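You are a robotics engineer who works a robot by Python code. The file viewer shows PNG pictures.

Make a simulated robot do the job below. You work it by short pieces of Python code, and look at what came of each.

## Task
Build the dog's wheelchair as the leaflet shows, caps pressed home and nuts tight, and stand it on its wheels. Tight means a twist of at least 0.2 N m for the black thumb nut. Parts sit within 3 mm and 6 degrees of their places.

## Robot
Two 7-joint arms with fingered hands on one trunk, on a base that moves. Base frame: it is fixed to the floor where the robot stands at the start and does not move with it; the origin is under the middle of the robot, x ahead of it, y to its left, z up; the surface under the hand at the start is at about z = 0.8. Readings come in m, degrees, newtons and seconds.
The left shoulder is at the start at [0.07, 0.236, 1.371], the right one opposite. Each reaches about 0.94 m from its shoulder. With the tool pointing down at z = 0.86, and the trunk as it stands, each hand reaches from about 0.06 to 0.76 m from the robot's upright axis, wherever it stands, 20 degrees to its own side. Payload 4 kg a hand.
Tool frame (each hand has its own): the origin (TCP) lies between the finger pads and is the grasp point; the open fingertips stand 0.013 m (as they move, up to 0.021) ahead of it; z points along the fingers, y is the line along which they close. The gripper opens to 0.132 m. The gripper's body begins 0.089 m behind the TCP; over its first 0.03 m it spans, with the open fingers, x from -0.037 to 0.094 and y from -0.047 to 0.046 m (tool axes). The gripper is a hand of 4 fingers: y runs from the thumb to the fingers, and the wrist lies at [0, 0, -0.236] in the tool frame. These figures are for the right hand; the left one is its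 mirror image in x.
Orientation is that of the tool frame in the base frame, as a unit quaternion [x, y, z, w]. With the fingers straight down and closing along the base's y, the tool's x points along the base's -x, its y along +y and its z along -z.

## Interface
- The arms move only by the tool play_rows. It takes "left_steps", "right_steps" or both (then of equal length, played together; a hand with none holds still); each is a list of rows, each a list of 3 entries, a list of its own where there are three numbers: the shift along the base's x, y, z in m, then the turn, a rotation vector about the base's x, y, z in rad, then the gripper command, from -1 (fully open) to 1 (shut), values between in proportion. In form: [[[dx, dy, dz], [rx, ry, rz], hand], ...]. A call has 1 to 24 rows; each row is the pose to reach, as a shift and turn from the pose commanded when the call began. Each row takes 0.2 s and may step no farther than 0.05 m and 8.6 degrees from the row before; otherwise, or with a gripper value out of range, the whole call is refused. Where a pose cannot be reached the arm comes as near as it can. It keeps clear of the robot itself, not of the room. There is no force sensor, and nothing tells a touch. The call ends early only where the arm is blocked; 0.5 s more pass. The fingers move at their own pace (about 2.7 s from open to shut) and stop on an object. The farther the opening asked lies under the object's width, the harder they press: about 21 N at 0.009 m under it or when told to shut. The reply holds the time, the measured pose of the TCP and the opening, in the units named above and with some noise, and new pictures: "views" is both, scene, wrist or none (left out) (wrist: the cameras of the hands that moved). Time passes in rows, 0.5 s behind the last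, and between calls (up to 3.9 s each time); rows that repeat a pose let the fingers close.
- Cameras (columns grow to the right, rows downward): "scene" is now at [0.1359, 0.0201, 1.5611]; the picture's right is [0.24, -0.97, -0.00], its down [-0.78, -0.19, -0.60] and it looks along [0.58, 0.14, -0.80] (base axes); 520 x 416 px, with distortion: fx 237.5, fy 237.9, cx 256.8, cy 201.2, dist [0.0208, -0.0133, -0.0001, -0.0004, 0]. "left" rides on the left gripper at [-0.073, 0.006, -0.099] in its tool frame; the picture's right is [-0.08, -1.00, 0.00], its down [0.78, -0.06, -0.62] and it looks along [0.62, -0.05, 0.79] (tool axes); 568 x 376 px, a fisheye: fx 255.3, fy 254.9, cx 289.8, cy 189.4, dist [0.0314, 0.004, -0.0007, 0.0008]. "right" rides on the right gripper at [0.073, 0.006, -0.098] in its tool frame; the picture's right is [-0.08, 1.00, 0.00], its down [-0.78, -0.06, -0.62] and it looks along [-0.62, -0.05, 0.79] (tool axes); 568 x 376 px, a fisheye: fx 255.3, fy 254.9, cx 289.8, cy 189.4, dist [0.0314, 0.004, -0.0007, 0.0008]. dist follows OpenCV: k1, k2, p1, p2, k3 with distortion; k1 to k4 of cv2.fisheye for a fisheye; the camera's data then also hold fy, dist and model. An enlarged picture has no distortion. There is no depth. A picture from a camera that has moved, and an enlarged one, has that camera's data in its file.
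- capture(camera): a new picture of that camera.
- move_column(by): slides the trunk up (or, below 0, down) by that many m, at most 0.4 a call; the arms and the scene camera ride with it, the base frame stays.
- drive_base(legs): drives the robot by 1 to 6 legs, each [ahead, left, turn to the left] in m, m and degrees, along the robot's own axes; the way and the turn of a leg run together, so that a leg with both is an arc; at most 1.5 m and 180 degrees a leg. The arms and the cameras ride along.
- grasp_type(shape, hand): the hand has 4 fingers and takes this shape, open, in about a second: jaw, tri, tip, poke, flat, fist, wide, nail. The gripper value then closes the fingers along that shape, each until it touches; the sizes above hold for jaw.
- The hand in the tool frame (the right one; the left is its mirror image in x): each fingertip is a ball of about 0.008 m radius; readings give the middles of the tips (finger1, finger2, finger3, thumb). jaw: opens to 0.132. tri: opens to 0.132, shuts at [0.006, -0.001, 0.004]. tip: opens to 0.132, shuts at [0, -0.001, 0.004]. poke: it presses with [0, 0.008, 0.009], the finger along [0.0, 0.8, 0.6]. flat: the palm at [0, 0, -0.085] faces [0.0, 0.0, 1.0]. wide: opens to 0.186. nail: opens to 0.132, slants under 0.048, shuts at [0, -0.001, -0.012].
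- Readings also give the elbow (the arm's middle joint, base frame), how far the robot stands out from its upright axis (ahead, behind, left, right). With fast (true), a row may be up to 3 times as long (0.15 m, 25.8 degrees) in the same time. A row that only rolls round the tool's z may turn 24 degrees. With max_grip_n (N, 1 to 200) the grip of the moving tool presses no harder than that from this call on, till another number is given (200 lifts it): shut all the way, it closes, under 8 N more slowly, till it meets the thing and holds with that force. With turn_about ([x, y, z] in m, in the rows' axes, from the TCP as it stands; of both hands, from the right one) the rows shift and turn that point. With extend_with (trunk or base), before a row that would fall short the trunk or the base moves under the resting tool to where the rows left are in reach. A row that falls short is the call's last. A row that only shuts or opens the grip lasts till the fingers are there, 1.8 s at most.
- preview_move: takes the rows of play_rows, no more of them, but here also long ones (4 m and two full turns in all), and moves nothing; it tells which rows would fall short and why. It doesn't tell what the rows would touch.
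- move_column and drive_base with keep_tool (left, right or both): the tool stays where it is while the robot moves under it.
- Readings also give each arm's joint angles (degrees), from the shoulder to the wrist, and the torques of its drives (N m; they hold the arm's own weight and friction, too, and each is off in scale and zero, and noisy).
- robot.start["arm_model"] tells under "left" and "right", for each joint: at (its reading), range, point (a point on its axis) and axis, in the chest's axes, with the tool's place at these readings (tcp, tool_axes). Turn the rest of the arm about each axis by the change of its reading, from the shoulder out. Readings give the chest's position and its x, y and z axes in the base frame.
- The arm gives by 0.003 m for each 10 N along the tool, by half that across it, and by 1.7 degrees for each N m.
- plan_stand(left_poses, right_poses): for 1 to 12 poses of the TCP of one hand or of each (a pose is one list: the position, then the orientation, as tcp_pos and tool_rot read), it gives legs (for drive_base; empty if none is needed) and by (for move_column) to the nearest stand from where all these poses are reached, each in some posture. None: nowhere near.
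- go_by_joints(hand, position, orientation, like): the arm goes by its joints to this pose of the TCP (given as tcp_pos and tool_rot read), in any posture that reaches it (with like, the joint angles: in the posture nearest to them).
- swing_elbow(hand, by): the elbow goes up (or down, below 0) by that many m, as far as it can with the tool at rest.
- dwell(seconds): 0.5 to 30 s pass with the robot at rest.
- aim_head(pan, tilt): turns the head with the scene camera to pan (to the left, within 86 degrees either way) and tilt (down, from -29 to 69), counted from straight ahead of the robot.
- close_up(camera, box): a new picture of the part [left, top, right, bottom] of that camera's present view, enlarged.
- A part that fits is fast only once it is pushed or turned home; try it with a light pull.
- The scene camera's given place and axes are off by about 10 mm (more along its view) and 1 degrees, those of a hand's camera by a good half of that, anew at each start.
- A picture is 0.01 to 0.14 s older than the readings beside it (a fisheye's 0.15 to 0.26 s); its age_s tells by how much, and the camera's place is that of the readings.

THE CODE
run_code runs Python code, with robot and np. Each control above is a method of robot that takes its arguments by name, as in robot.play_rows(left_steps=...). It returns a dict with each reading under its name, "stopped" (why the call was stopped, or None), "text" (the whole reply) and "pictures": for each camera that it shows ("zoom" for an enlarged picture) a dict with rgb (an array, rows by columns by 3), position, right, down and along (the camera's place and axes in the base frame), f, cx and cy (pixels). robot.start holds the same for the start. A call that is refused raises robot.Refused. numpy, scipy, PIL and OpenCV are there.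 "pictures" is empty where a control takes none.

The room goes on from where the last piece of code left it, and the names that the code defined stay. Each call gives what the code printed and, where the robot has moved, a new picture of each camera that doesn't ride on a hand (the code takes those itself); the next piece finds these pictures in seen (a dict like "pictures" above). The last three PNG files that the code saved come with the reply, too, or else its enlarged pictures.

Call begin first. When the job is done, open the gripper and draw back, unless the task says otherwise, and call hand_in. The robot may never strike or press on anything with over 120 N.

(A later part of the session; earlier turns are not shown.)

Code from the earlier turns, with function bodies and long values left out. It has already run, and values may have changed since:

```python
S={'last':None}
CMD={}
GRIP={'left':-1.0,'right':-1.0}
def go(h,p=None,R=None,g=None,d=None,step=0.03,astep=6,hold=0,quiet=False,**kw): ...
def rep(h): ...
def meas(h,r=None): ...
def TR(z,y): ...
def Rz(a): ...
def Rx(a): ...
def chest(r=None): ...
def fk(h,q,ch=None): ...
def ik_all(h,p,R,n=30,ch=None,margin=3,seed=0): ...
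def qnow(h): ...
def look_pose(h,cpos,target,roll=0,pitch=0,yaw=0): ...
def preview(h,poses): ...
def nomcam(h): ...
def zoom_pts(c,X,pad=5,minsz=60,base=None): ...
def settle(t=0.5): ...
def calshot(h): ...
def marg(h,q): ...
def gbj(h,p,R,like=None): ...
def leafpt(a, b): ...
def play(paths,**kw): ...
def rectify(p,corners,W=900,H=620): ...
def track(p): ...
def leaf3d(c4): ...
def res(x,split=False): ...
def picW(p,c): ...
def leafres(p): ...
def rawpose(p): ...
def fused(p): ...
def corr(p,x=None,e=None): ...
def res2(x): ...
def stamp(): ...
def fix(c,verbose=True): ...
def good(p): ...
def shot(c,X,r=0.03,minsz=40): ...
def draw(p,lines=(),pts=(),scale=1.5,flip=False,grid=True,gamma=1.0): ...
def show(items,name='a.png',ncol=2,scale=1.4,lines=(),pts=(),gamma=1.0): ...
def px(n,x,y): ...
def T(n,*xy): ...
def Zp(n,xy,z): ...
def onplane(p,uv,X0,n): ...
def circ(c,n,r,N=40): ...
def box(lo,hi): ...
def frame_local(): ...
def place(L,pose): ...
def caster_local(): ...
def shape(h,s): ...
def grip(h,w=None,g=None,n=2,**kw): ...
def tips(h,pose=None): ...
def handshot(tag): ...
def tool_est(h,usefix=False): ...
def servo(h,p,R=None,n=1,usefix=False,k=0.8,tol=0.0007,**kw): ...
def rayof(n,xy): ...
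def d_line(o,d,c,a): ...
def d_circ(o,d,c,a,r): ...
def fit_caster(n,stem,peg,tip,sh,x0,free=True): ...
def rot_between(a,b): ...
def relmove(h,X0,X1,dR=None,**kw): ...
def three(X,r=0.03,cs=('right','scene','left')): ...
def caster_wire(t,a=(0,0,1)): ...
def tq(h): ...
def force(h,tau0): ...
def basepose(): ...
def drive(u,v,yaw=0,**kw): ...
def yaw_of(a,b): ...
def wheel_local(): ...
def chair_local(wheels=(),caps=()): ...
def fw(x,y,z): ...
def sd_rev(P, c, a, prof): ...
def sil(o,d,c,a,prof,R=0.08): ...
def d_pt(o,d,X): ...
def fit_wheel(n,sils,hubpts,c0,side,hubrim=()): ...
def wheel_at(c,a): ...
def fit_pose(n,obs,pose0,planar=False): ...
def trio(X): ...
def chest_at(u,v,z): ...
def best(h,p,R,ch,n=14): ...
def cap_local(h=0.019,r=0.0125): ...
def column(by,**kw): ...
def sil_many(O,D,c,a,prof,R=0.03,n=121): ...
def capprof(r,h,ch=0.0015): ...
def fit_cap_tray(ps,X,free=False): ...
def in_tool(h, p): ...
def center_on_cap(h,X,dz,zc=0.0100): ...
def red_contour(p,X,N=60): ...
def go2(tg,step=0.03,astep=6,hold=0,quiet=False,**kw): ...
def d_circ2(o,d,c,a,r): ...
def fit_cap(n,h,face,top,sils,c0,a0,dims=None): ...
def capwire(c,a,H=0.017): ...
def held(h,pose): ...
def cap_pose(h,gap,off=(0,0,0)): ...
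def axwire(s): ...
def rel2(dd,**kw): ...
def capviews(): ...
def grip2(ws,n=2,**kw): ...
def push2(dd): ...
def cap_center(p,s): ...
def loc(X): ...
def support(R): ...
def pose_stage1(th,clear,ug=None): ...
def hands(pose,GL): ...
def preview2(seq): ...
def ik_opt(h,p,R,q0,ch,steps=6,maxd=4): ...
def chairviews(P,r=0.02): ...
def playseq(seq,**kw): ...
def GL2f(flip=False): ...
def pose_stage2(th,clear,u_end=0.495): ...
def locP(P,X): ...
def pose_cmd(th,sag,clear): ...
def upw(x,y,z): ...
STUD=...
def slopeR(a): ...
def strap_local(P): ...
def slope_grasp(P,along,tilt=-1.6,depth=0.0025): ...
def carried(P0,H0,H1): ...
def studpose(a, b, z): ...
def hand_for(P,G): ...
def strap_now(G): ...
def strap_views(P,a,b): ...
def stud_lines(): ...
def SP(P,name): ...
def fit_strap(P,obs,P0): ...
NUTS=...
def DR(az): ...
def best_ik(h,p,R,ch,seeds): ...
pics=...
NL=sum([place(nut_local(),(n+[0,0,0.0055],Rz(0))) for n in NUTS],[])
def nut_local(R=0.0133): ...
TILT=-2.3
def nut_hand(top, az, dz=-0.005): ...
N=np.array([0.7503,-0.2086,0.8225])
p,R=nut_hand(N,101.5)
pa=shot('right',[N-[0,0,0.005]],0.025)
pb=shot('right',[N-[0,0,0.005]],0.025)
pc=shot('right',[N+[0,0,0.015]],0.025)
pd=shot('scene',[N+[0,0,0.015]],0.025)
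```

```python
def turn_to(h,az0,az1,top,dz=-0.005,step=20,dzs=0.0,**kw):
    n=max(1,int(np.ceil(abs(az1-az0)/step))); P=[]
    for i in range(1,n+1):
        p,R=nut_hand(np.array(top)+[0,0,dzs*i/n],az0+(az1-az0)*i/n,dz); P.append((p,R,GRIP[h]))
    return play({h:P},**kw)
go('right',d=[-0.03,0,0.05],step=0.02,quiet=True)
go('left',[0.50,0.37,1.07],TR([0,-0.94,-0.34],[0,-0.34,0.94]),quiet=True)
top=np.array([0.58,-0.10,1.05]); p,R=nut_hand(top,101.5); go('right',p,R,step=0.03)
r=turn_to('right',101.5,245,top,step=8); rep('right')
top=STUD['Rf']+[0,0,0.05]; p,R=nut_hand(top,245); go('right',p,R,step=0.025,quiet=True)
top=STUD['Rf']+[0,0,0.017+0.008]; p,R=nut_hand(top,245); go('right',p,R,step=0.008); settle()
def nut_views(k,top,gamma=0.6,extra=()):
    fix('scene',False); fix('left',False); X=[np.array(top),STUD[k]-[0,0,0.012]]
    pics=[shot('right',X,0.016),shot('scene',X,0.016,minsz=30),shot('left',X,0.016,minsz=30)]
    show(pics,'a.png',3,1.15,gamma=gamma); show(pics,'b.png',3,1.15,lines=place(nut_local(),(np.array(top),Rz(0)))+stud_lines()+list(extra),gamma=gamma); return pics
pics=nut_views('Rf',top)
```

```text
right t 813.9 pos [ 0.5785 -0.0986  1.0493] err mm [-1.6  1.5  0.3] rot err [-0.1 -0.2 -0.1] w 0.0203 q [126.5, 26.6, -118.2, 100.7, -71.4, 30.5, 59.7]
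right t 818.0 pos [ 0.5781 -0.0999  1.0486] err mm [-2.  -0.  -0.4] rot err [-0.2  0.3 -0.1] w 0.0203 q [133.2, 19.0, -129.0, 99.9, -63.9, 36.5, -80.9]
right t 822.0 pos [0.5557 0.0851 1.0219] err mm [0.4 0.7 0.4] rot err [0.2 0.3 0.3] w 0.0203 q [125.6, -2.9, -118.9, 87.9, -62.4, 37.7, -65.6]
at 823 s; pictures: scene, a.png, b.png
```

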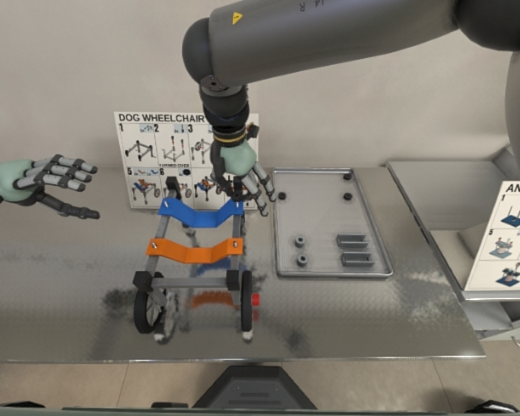

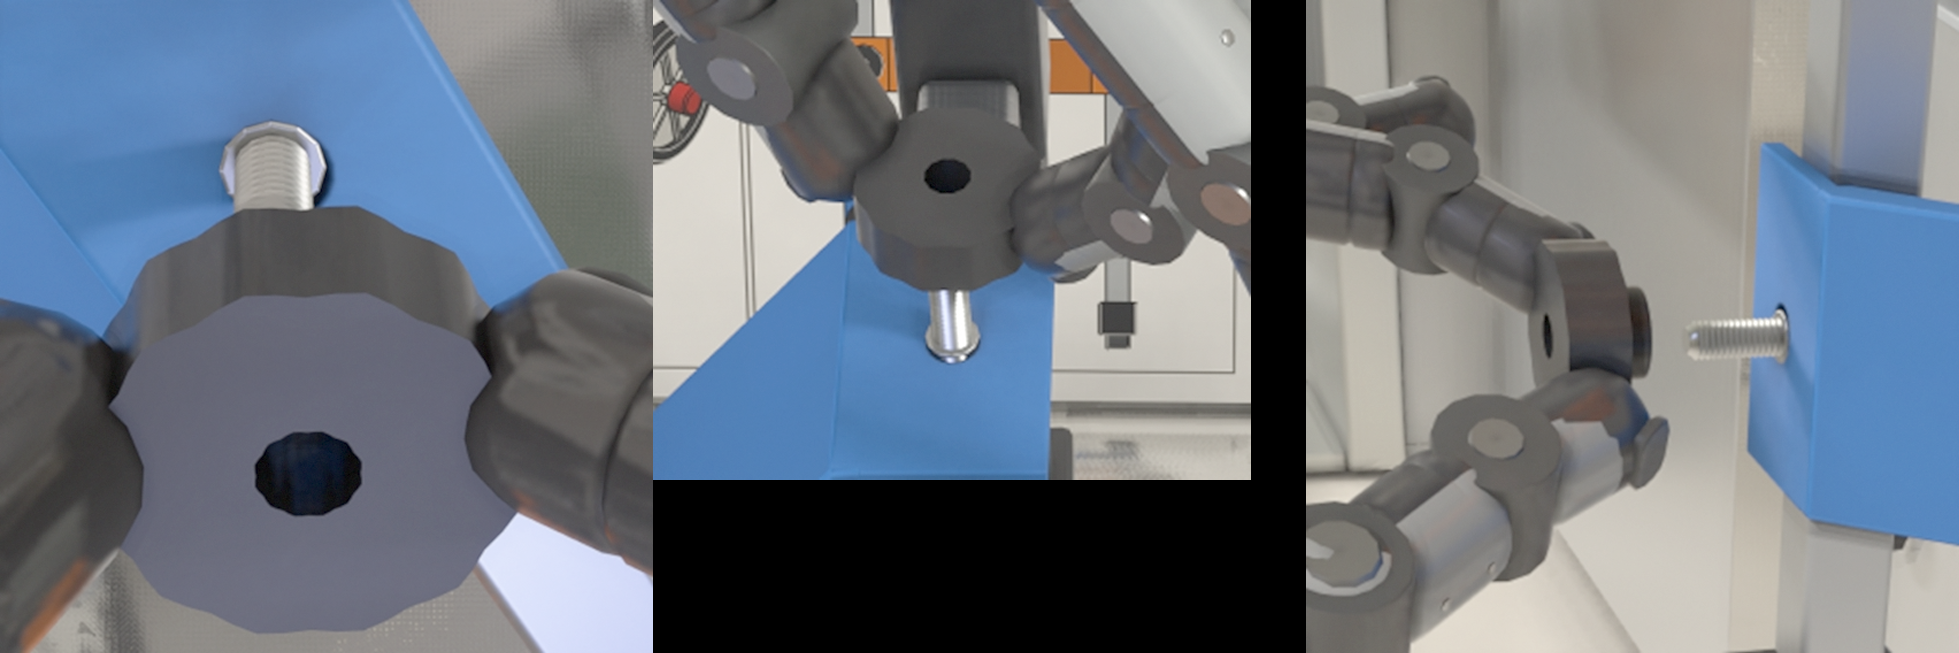

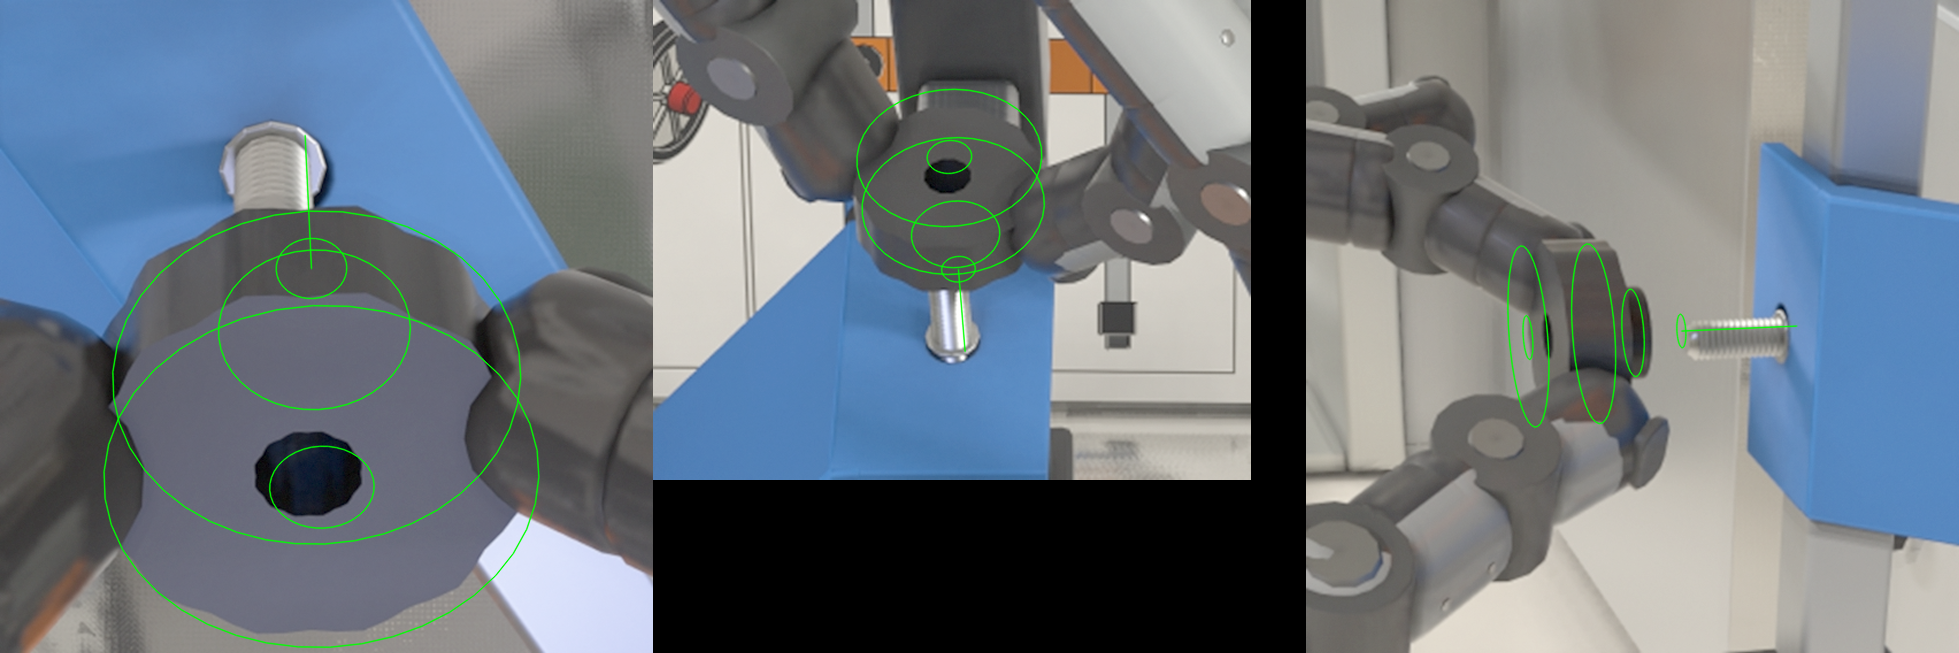

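```python
ZRING=0.9815
def rel_nut(holes,rings,n='a'):
    Rg,e=T(n,*rings); rays=[]
    for h_,r_ in zip(holes,rings):
        o,d=rayof(n,r_); off=Rg-(o+d*((Rg-o)@d)); o2,d2=rayof(n,h_); rays.append((o2+off,d2))
    A=sum(np.eye(3)-np.outer(d,d) for o,d in rays); b=sum((np.eye(3)-np.outer(d,d))@o for o,d in rays); X=np.linalg.solve(A,b)
    res=[np.linalg.norm(np.cross(X-o,d))*1000 for o,d in rays]
    print('ring',Rg,e,'nut top rel mm',((X-Rg)*1000).round(1),'res',np.round(res,1)); return Rg,X
Rg,X=rel_nut([(308,474),(947,176),(1548,336)],[(273,168),(952,340),(1781,335)])
o=px('a',1639,332)[0]['position']; nn=np.array([*(X-o)[:2],0]); nn/=np.linalg.norm(nn)
for nm,xy in (('top',(1548,336)),('boss',(1639,332)),('tip',(1689,341)),('ring',(1781,335))): print(nm,onplane(*px('a',*xy),X,nn))
```

```text
ring [0.5555 0.0866 0.9811] [0.5 0.7 0.4] nut top rel mm [-0.9 -1.4 38.3] res [0.1 0.2 0.2]
top [0.5548 0.0853 1.0194]
boss [0.5548 0.0853 1.0047]
tip [0.5564 0.0858 0.9965]
ring [0.5561 0.0857 0.981 ]
at 823 s; pictures: none, as the robot has not moved
```

```python
def nut_local(R=0.0132): return [circ((0,0,0),(0,0,1),R),circ((0,0,-0.010),(0,0,1),R),circ((0,0,0),(0,0,1),0.0032),circ((0,0,-0.015),(0,0,1),0.0065)]
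STUD['Rf']=np.array([0.5556,0.0863,0.9965])
go('right',d=[0.0009,0.0014,-0.006],step=0.002); settle()
top=STUD['Rf']+[0,0,0.017]
pics=nut_views('Rf',top)
```

```text
right t 823.8 pos [0.5576 0.0866 1.0165] err mm [1.4 0.8 1. ] rot err [0.2 0.3 0.3] w 0.0203 q [125.0, -3.3, -119.1, 87.6, -62.2, 37.3, -65.5]
at 824 s; pictures: scene, a.png, b.png
```

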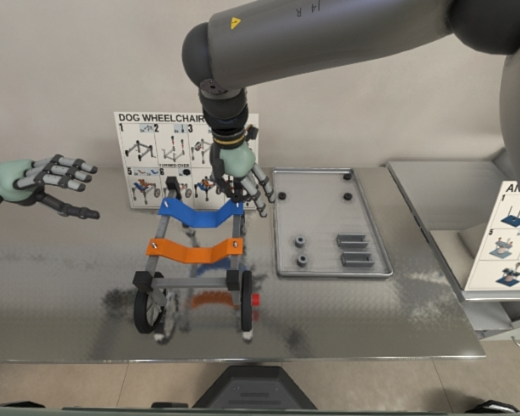

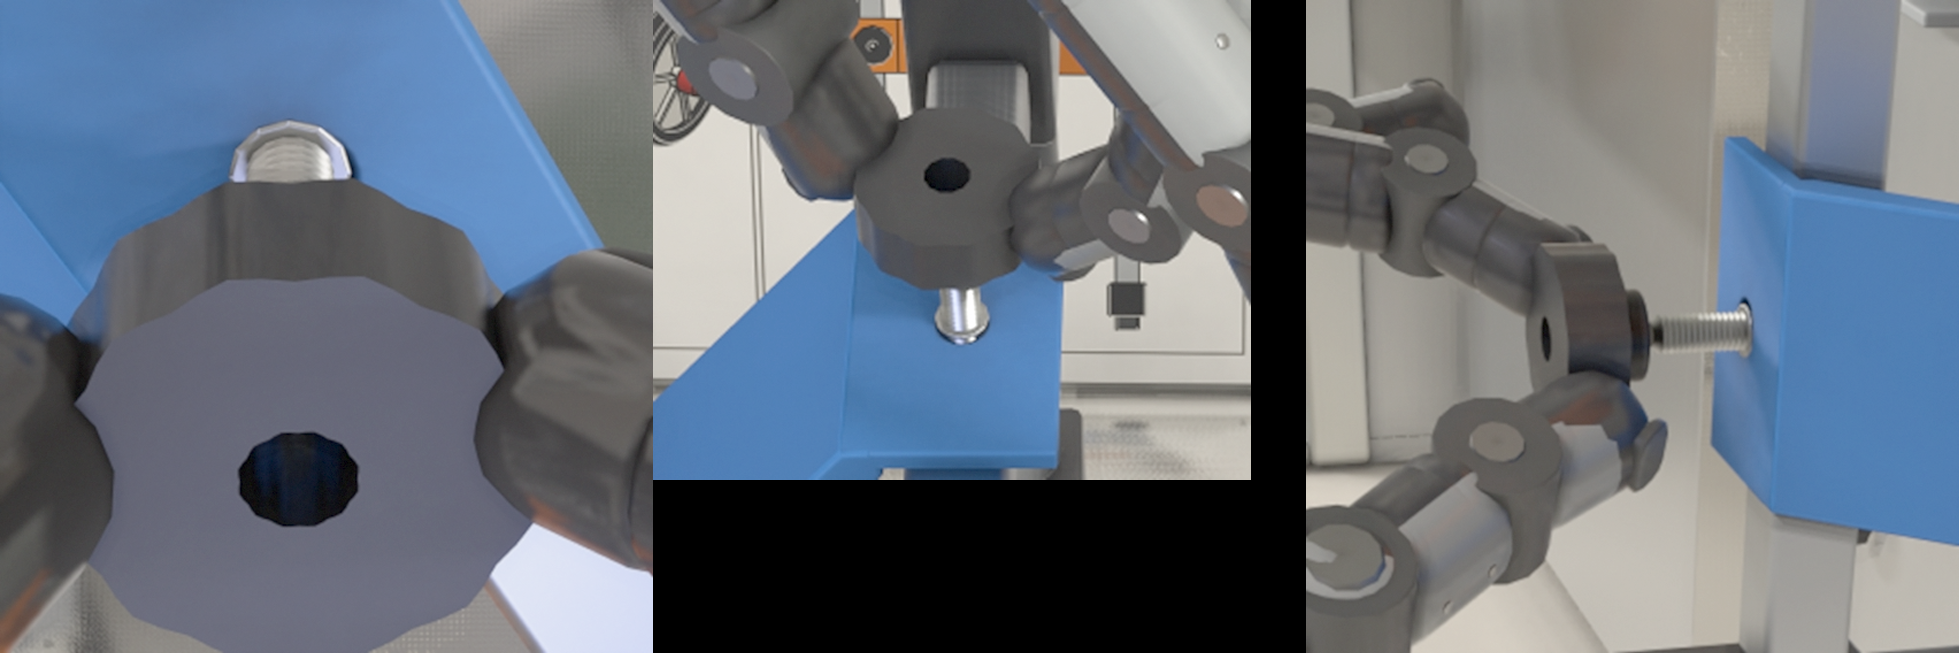

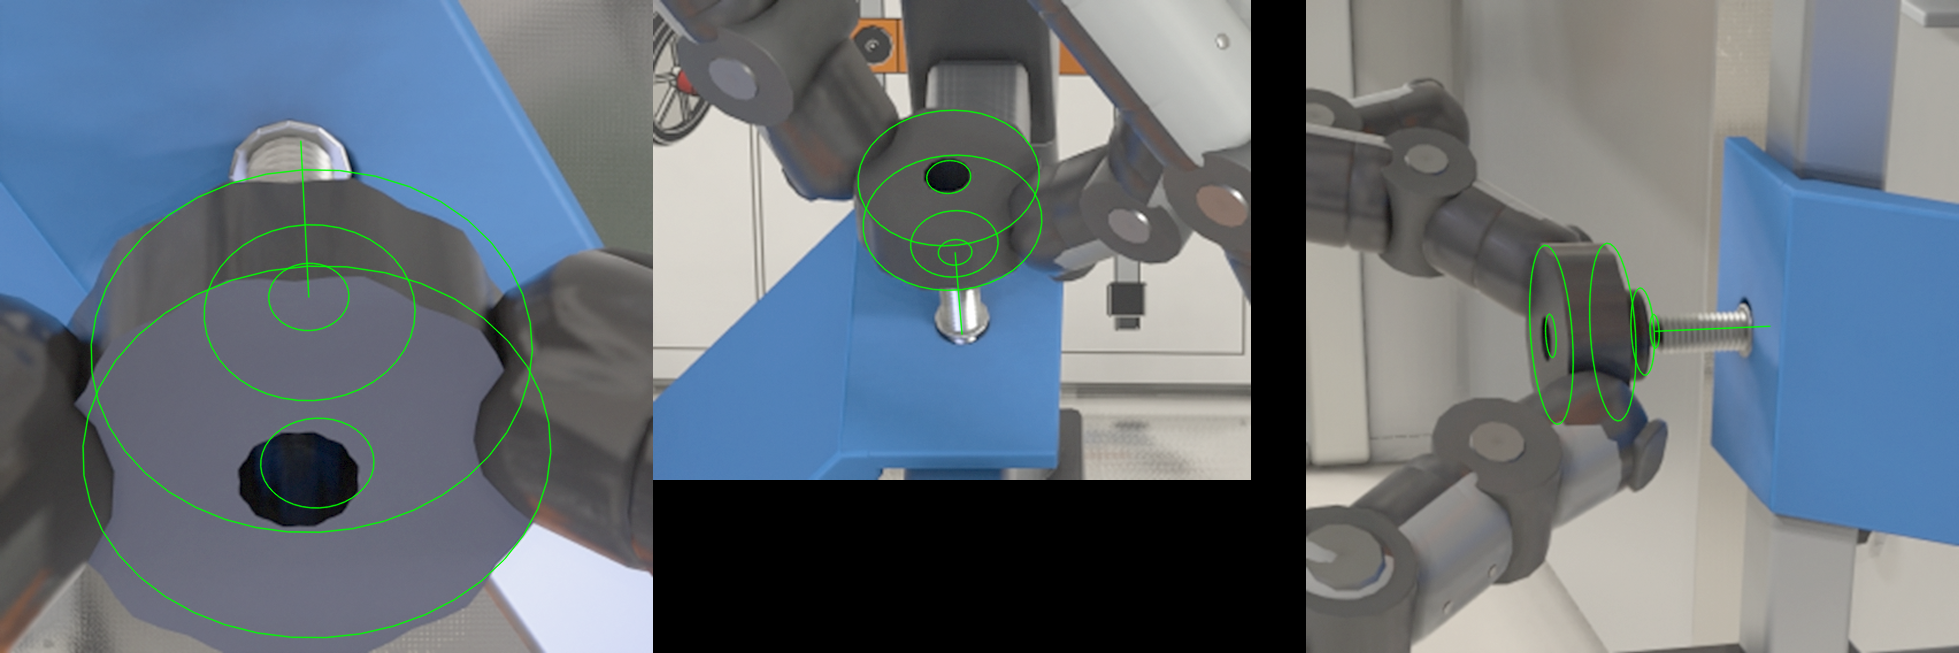

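```python
Rg,X=rel_nut([(298,479),(947,175),(1546,339)],[(291,170),(962,321),(1745,330)])
tau=tq('right'); z0=CMD['right'][0][2]
d=-(X-Rg); 
for i in range(10):
    go('right',d=[d[0]*(i==0),d[1]*(i==0),-0.002],step=0.002,quiet=True); settle()
    f=force('right',tau); print(i,round((z0-CMD['right'][0][2])*1000,1),f.round(1),(meas('right')[0]-CMD['right'][0]).round(4))
    if f[2]<-3.0: break
top=X+[d[0],d[1],CMD['right'][0][2]-z0]
pics=nut_views('Rf',top)
```

```text
ring [0.5558 0.0865 0.9809] [0.5 0.7 0.5] nut top rel mm [-0.1  0.5 33.3] res [0.1 0.2 0.2]
0 2.0 [-0.1 -0.8  0.1] [ 0.0003 -0.0002  0.0004]
1 4.0 [-0.4 -0.5  0.6] [ 0.0004 -0.0002 -0.0002]
2 6.0 [-0.6  0.1  0.4] [ 0.0002 -0.0006 -0.0008]
3 8.0 [-0.4  0.2 -0.5] [-0.     -0.0009 -0.0003]
4 10.0 [-1.  -0.4  1.4] [0.0017 0.0007 0.002 ]
5 12.0 [-0.6 -1.   0.9] [0.0007 0.0002 0.0001]
6 14.0 [-1.3 -0.6 -0.3] [-0.0005  0.0004  0.0011]
7 16.0 [-2.3 -0.2 -0.1] [-0.0006 -0.0009  0.0007]
8 18.0 [-0.4  0.4 -4.5] [ 0.     -0.      0.0027]
at 833 s; pictures: scene, a.png, b.png
```

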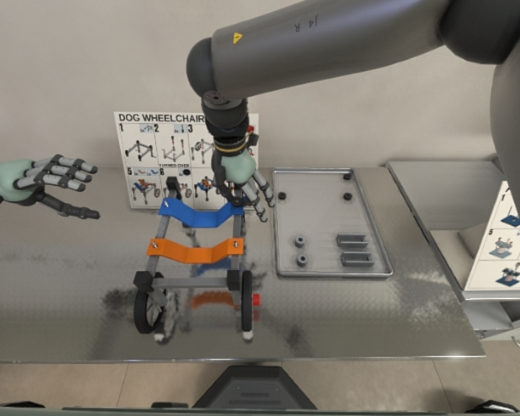

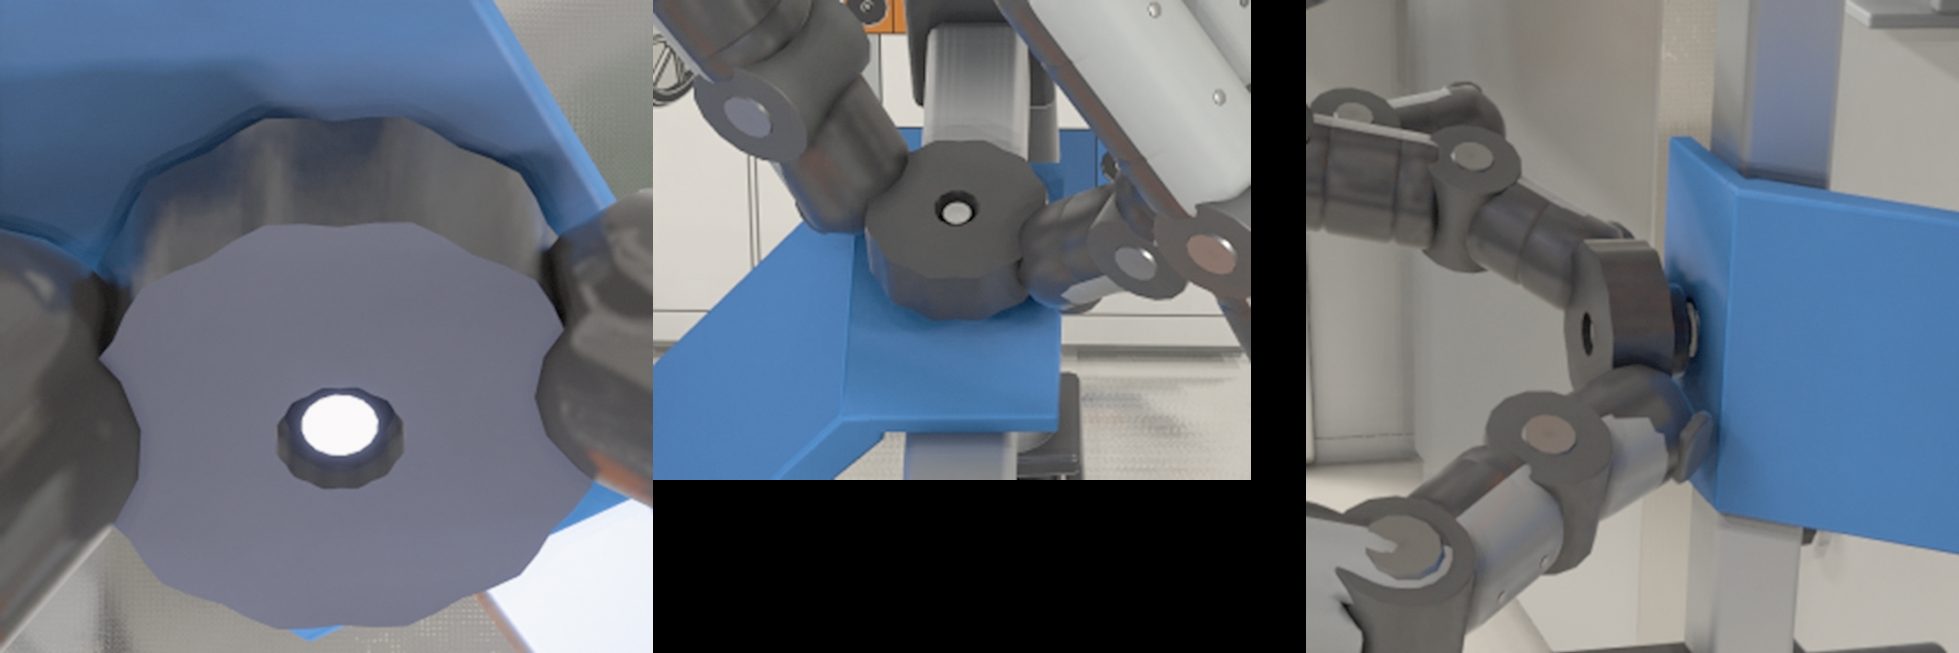

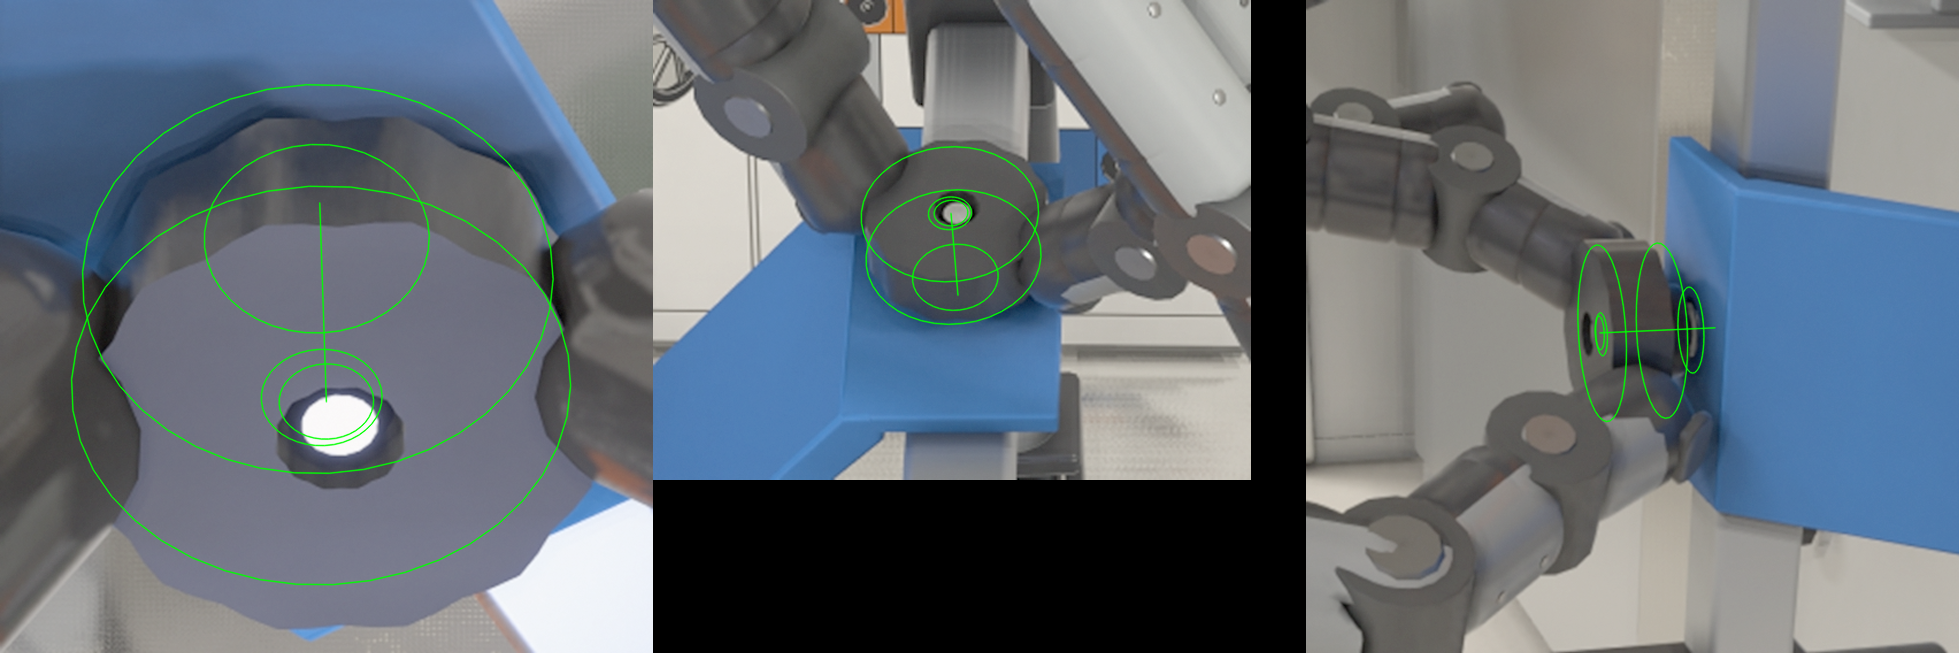

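```python
def nut_in_tool(xy,n='a',ztop=0.0):
    p,uv=px(n,*xy); tp,tR=p['tool']; X=onplane(p,uv,tp+tR.apply([0,0,ztop]),tR.apply([0,0,1])); return tR.inv().apply(X-tp)
NT=nut_in_tool((341,438),ztop=0.0005); print(NT)
def twist(h,deg,NT,dz=0.0,step=15):
    p,R=CMD[h]; c=p+R.apply(NT); n=max(1,int(np.ceil(abs(deg)/step))); P=[]
    for i in range(1,n+1):
        dR=Rz(-deg*i/n); P.append((c+dR.apply(p-c)+[0,0,dz*i/n],dR*R,GRIP[h]))
    return play({h:P})
def az_of(h='right'): y=CMD[h][1].apply([0,1,0]); return np.degrees(np.arctan2(y[1],y[0]))%360
def t7(h='right',n=3):
    v=[]
    for i in range(n): settle(); v.append(tq(h)[6])
    return np.round(v,3)
print('t7 at rest',t7())
LOG=[]
for i in range(3):
    r=twist('right',30,NT,dz=-0.0001,step=7.5); a=tq('right')[6]
    print(round(az_of()),'t7',a,t7(n=2),'f',force('right',tau).round(1),'w',S['last']['right_gripper_width'],'q7',qnow('right')[6])
pics=nut_views('Rf',STUD['Rf']+[0,0,0.001])
```

```text
[-0.0011  0.0003  0.0005]
t7 at rest [-0.26 -0.28 -0.22]
215 t7 -0.26 [-0.28 -0.2 ] f [-1.9 -0.4 -1.9] w 0.0203 q7 -38.5
185 t7 -0.23 [-0.21 -0.25] f [-2.3  1.1 -1.7] w 0.0202 q7 -9.2
155 t7 -0.19 [-0.22 -0.24] f [-2.1  1.5 -3. ] w 0.0202 q7 20.8
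at 841 s; pictures: scene, a.png, b.png
```

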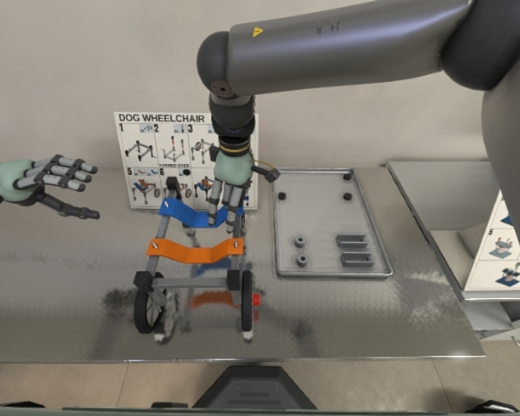

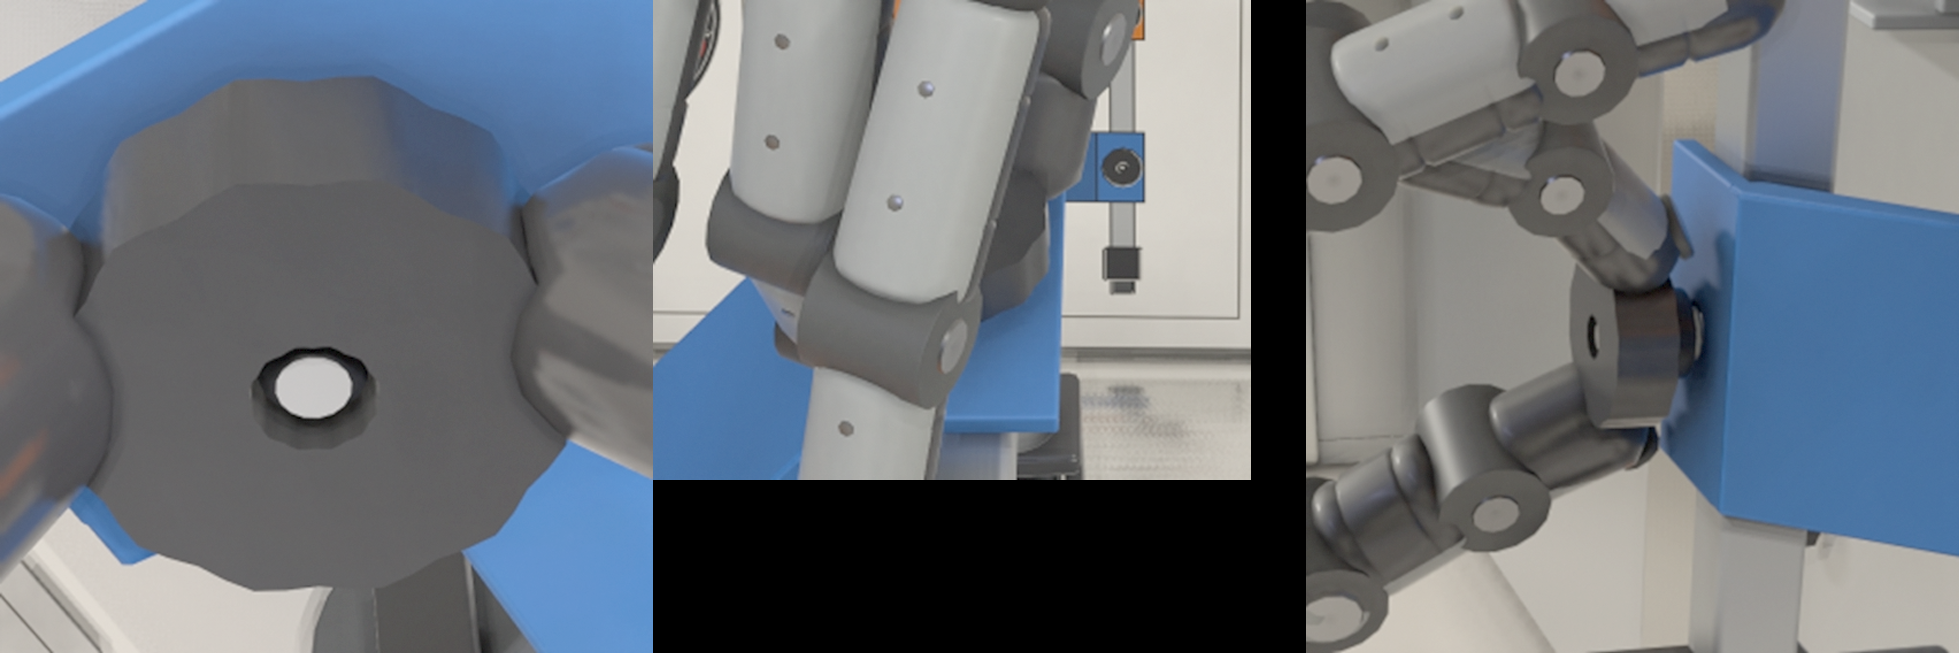

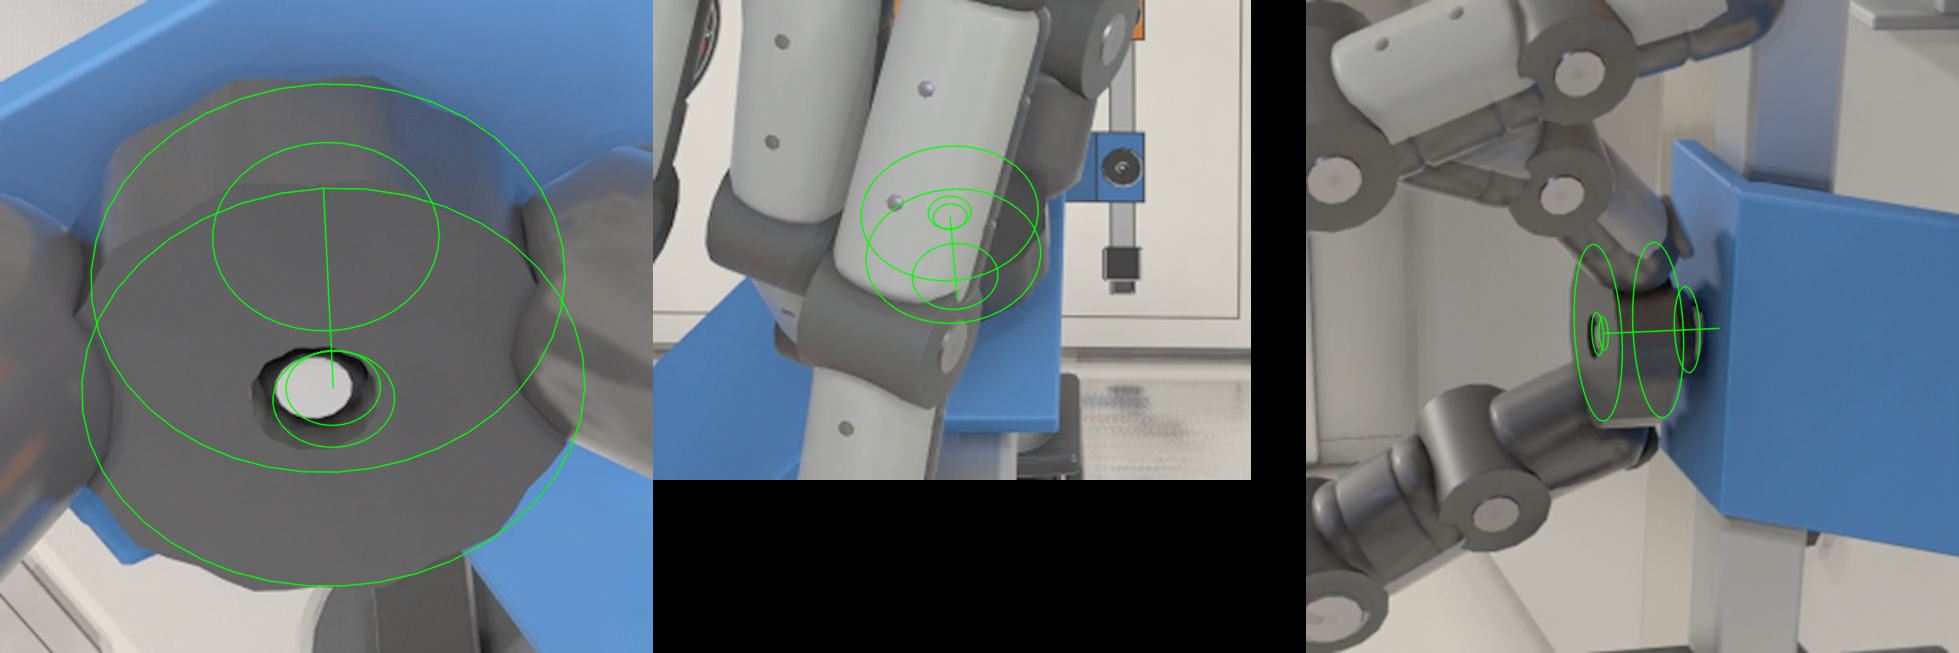

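```python
T70=-0.24
for d in (30,30,25,25):
    r=twist('right',d,NT,dz=-0.0001,step=7.5); v=t7(n=2)
    print(round(az_of()),'t7',v,'f',force('right',tau).round(1),'w',S['last']['right_gripper_width'],'q7',qnow('right')[6])
    if abs(v.mean()-T70)>0.09: break
pics=nut_views('Rf',STUD['Rf']+[0,0,0.001])
```

```text
125 t7 [-0.25 -0.26] f [-3.2  0.2 -1.9] w 0.0202 q7 51.0
95 t7 [-0.26 -0.24] f [-2.5  1.  -1.7] w 0.0199 q7 81.4
70 t7 [-0.29 -0.21] f [-3.1  0.3 -1.3] w 0.02 q7 107.9
45 t7 [-0.24 -0.24] f [-3.   0.4 -1.5] w 0.02 q7 133.0
at 850 s; pictures: scene, a.png, b.png
```

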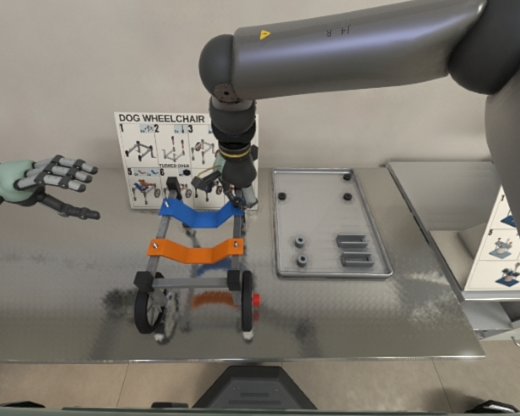

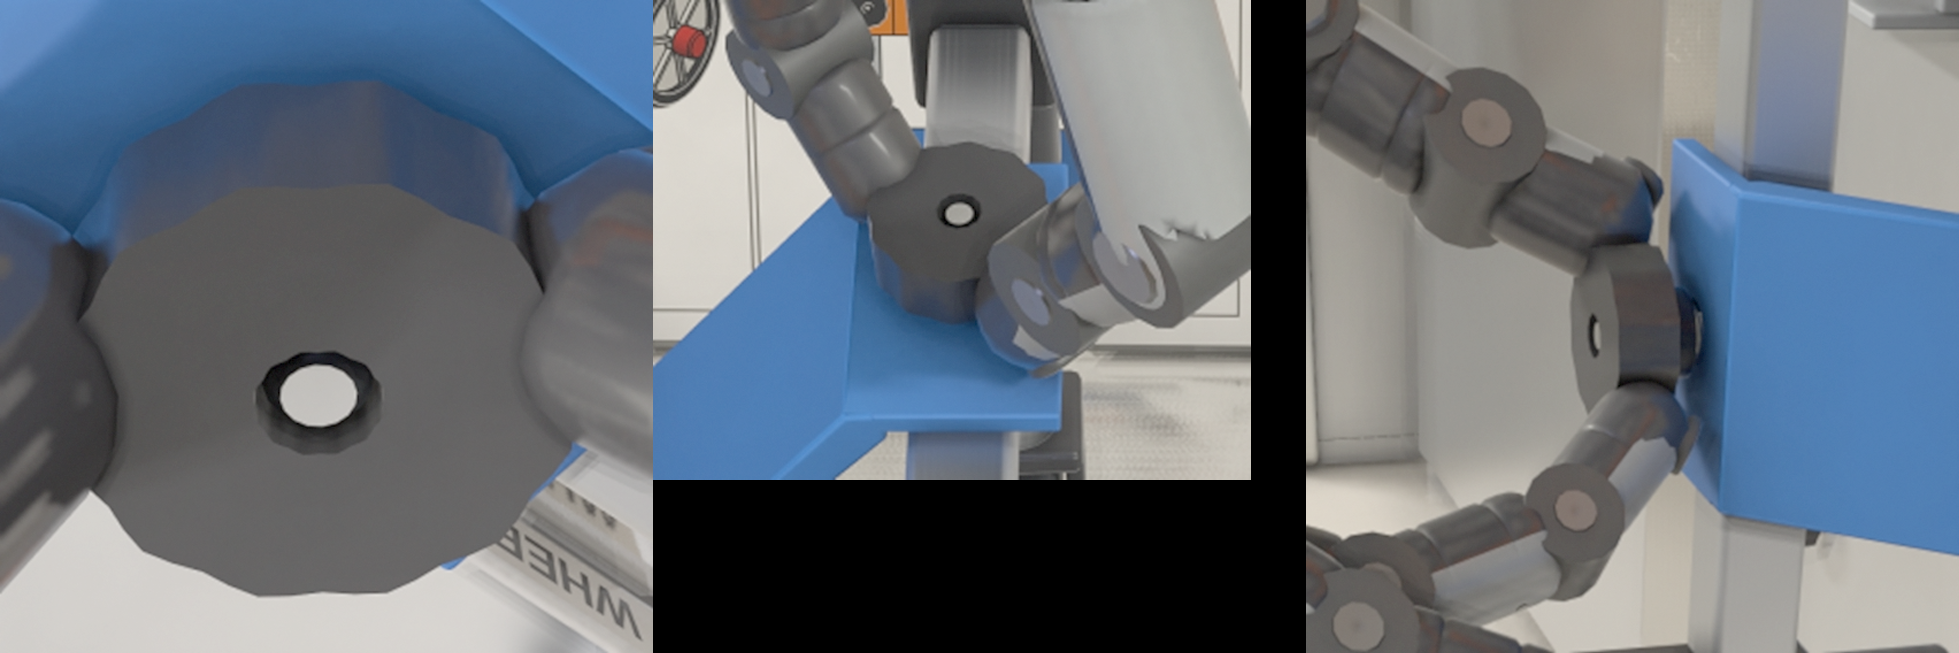

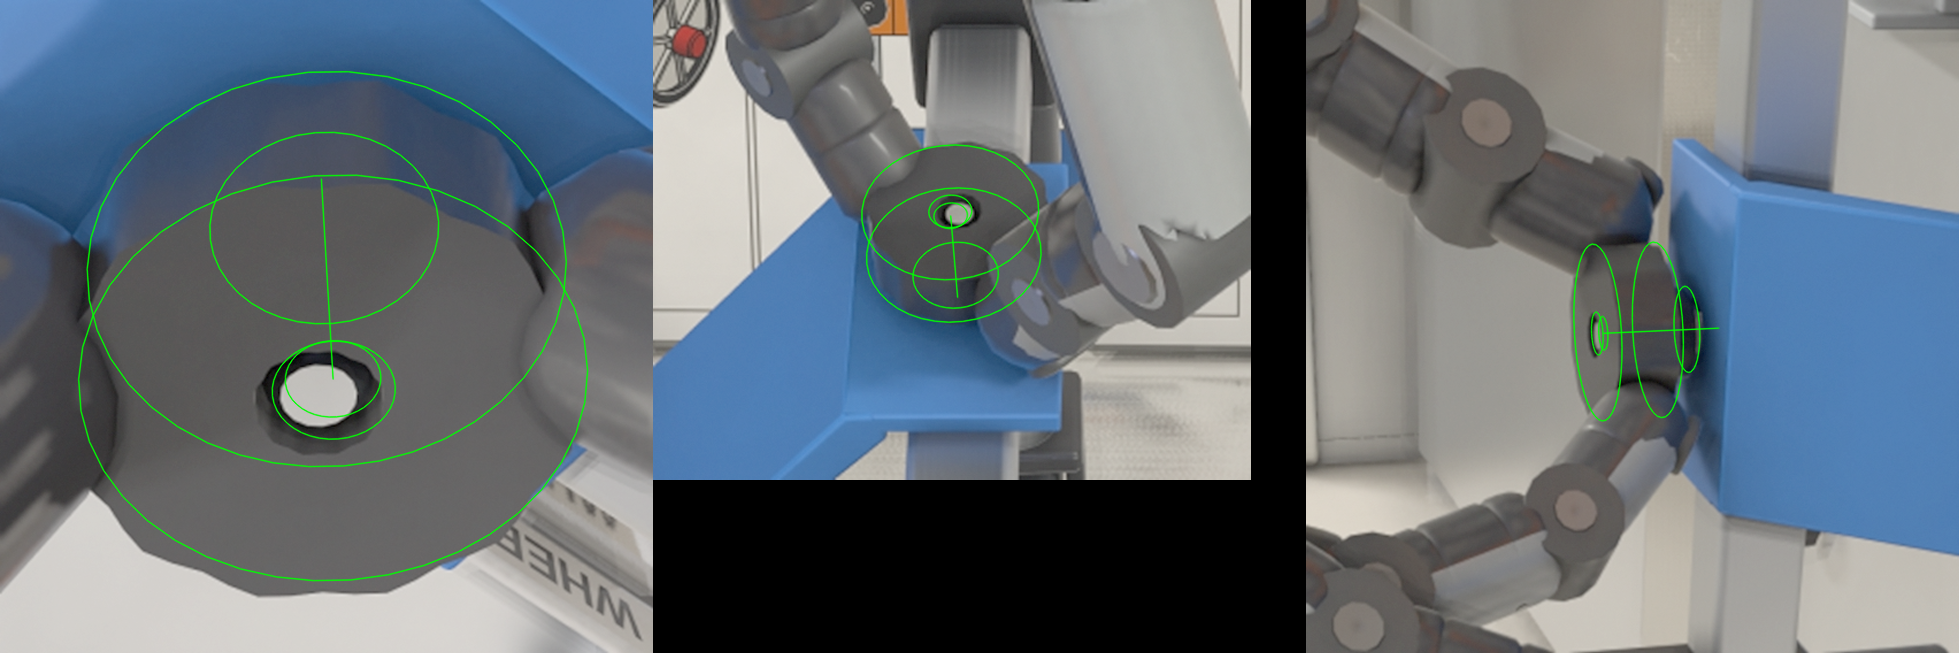

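```python
grip2({'right':0.037},n=2)
go('right',d=[0,0,0.004],quiet=True)
twist('right',-270,NT,step=20); rep('right'); print(az_of())
fix('scene',False); fix('left',False)
pics=[shot('scene',[STUD[k]-[0,0,0.008]],0.016,minsz=30) for k in ('Lf','Lr','Rr')]+[shot('left',[STUD[k]-[0,0,0.008]],0.016,minsz=30) for k in ('Lf','Lr','Rr')]
show(pics,'a.png',3,1.15,lines=stud_lines(),gamma=0.8)
```

```text
right t 855.9 pos [0.5552 0.0846 1.0019] err mm [-0.4 -2.   1.1] rot err [-0.3  0.2  0.1] w 0.0384 q [131.7, -6.8, -129.0, 93.3, -45.7, 37.7, -125.2]
315.00000000000006
at 856 s; pictures: scene, a.png
```

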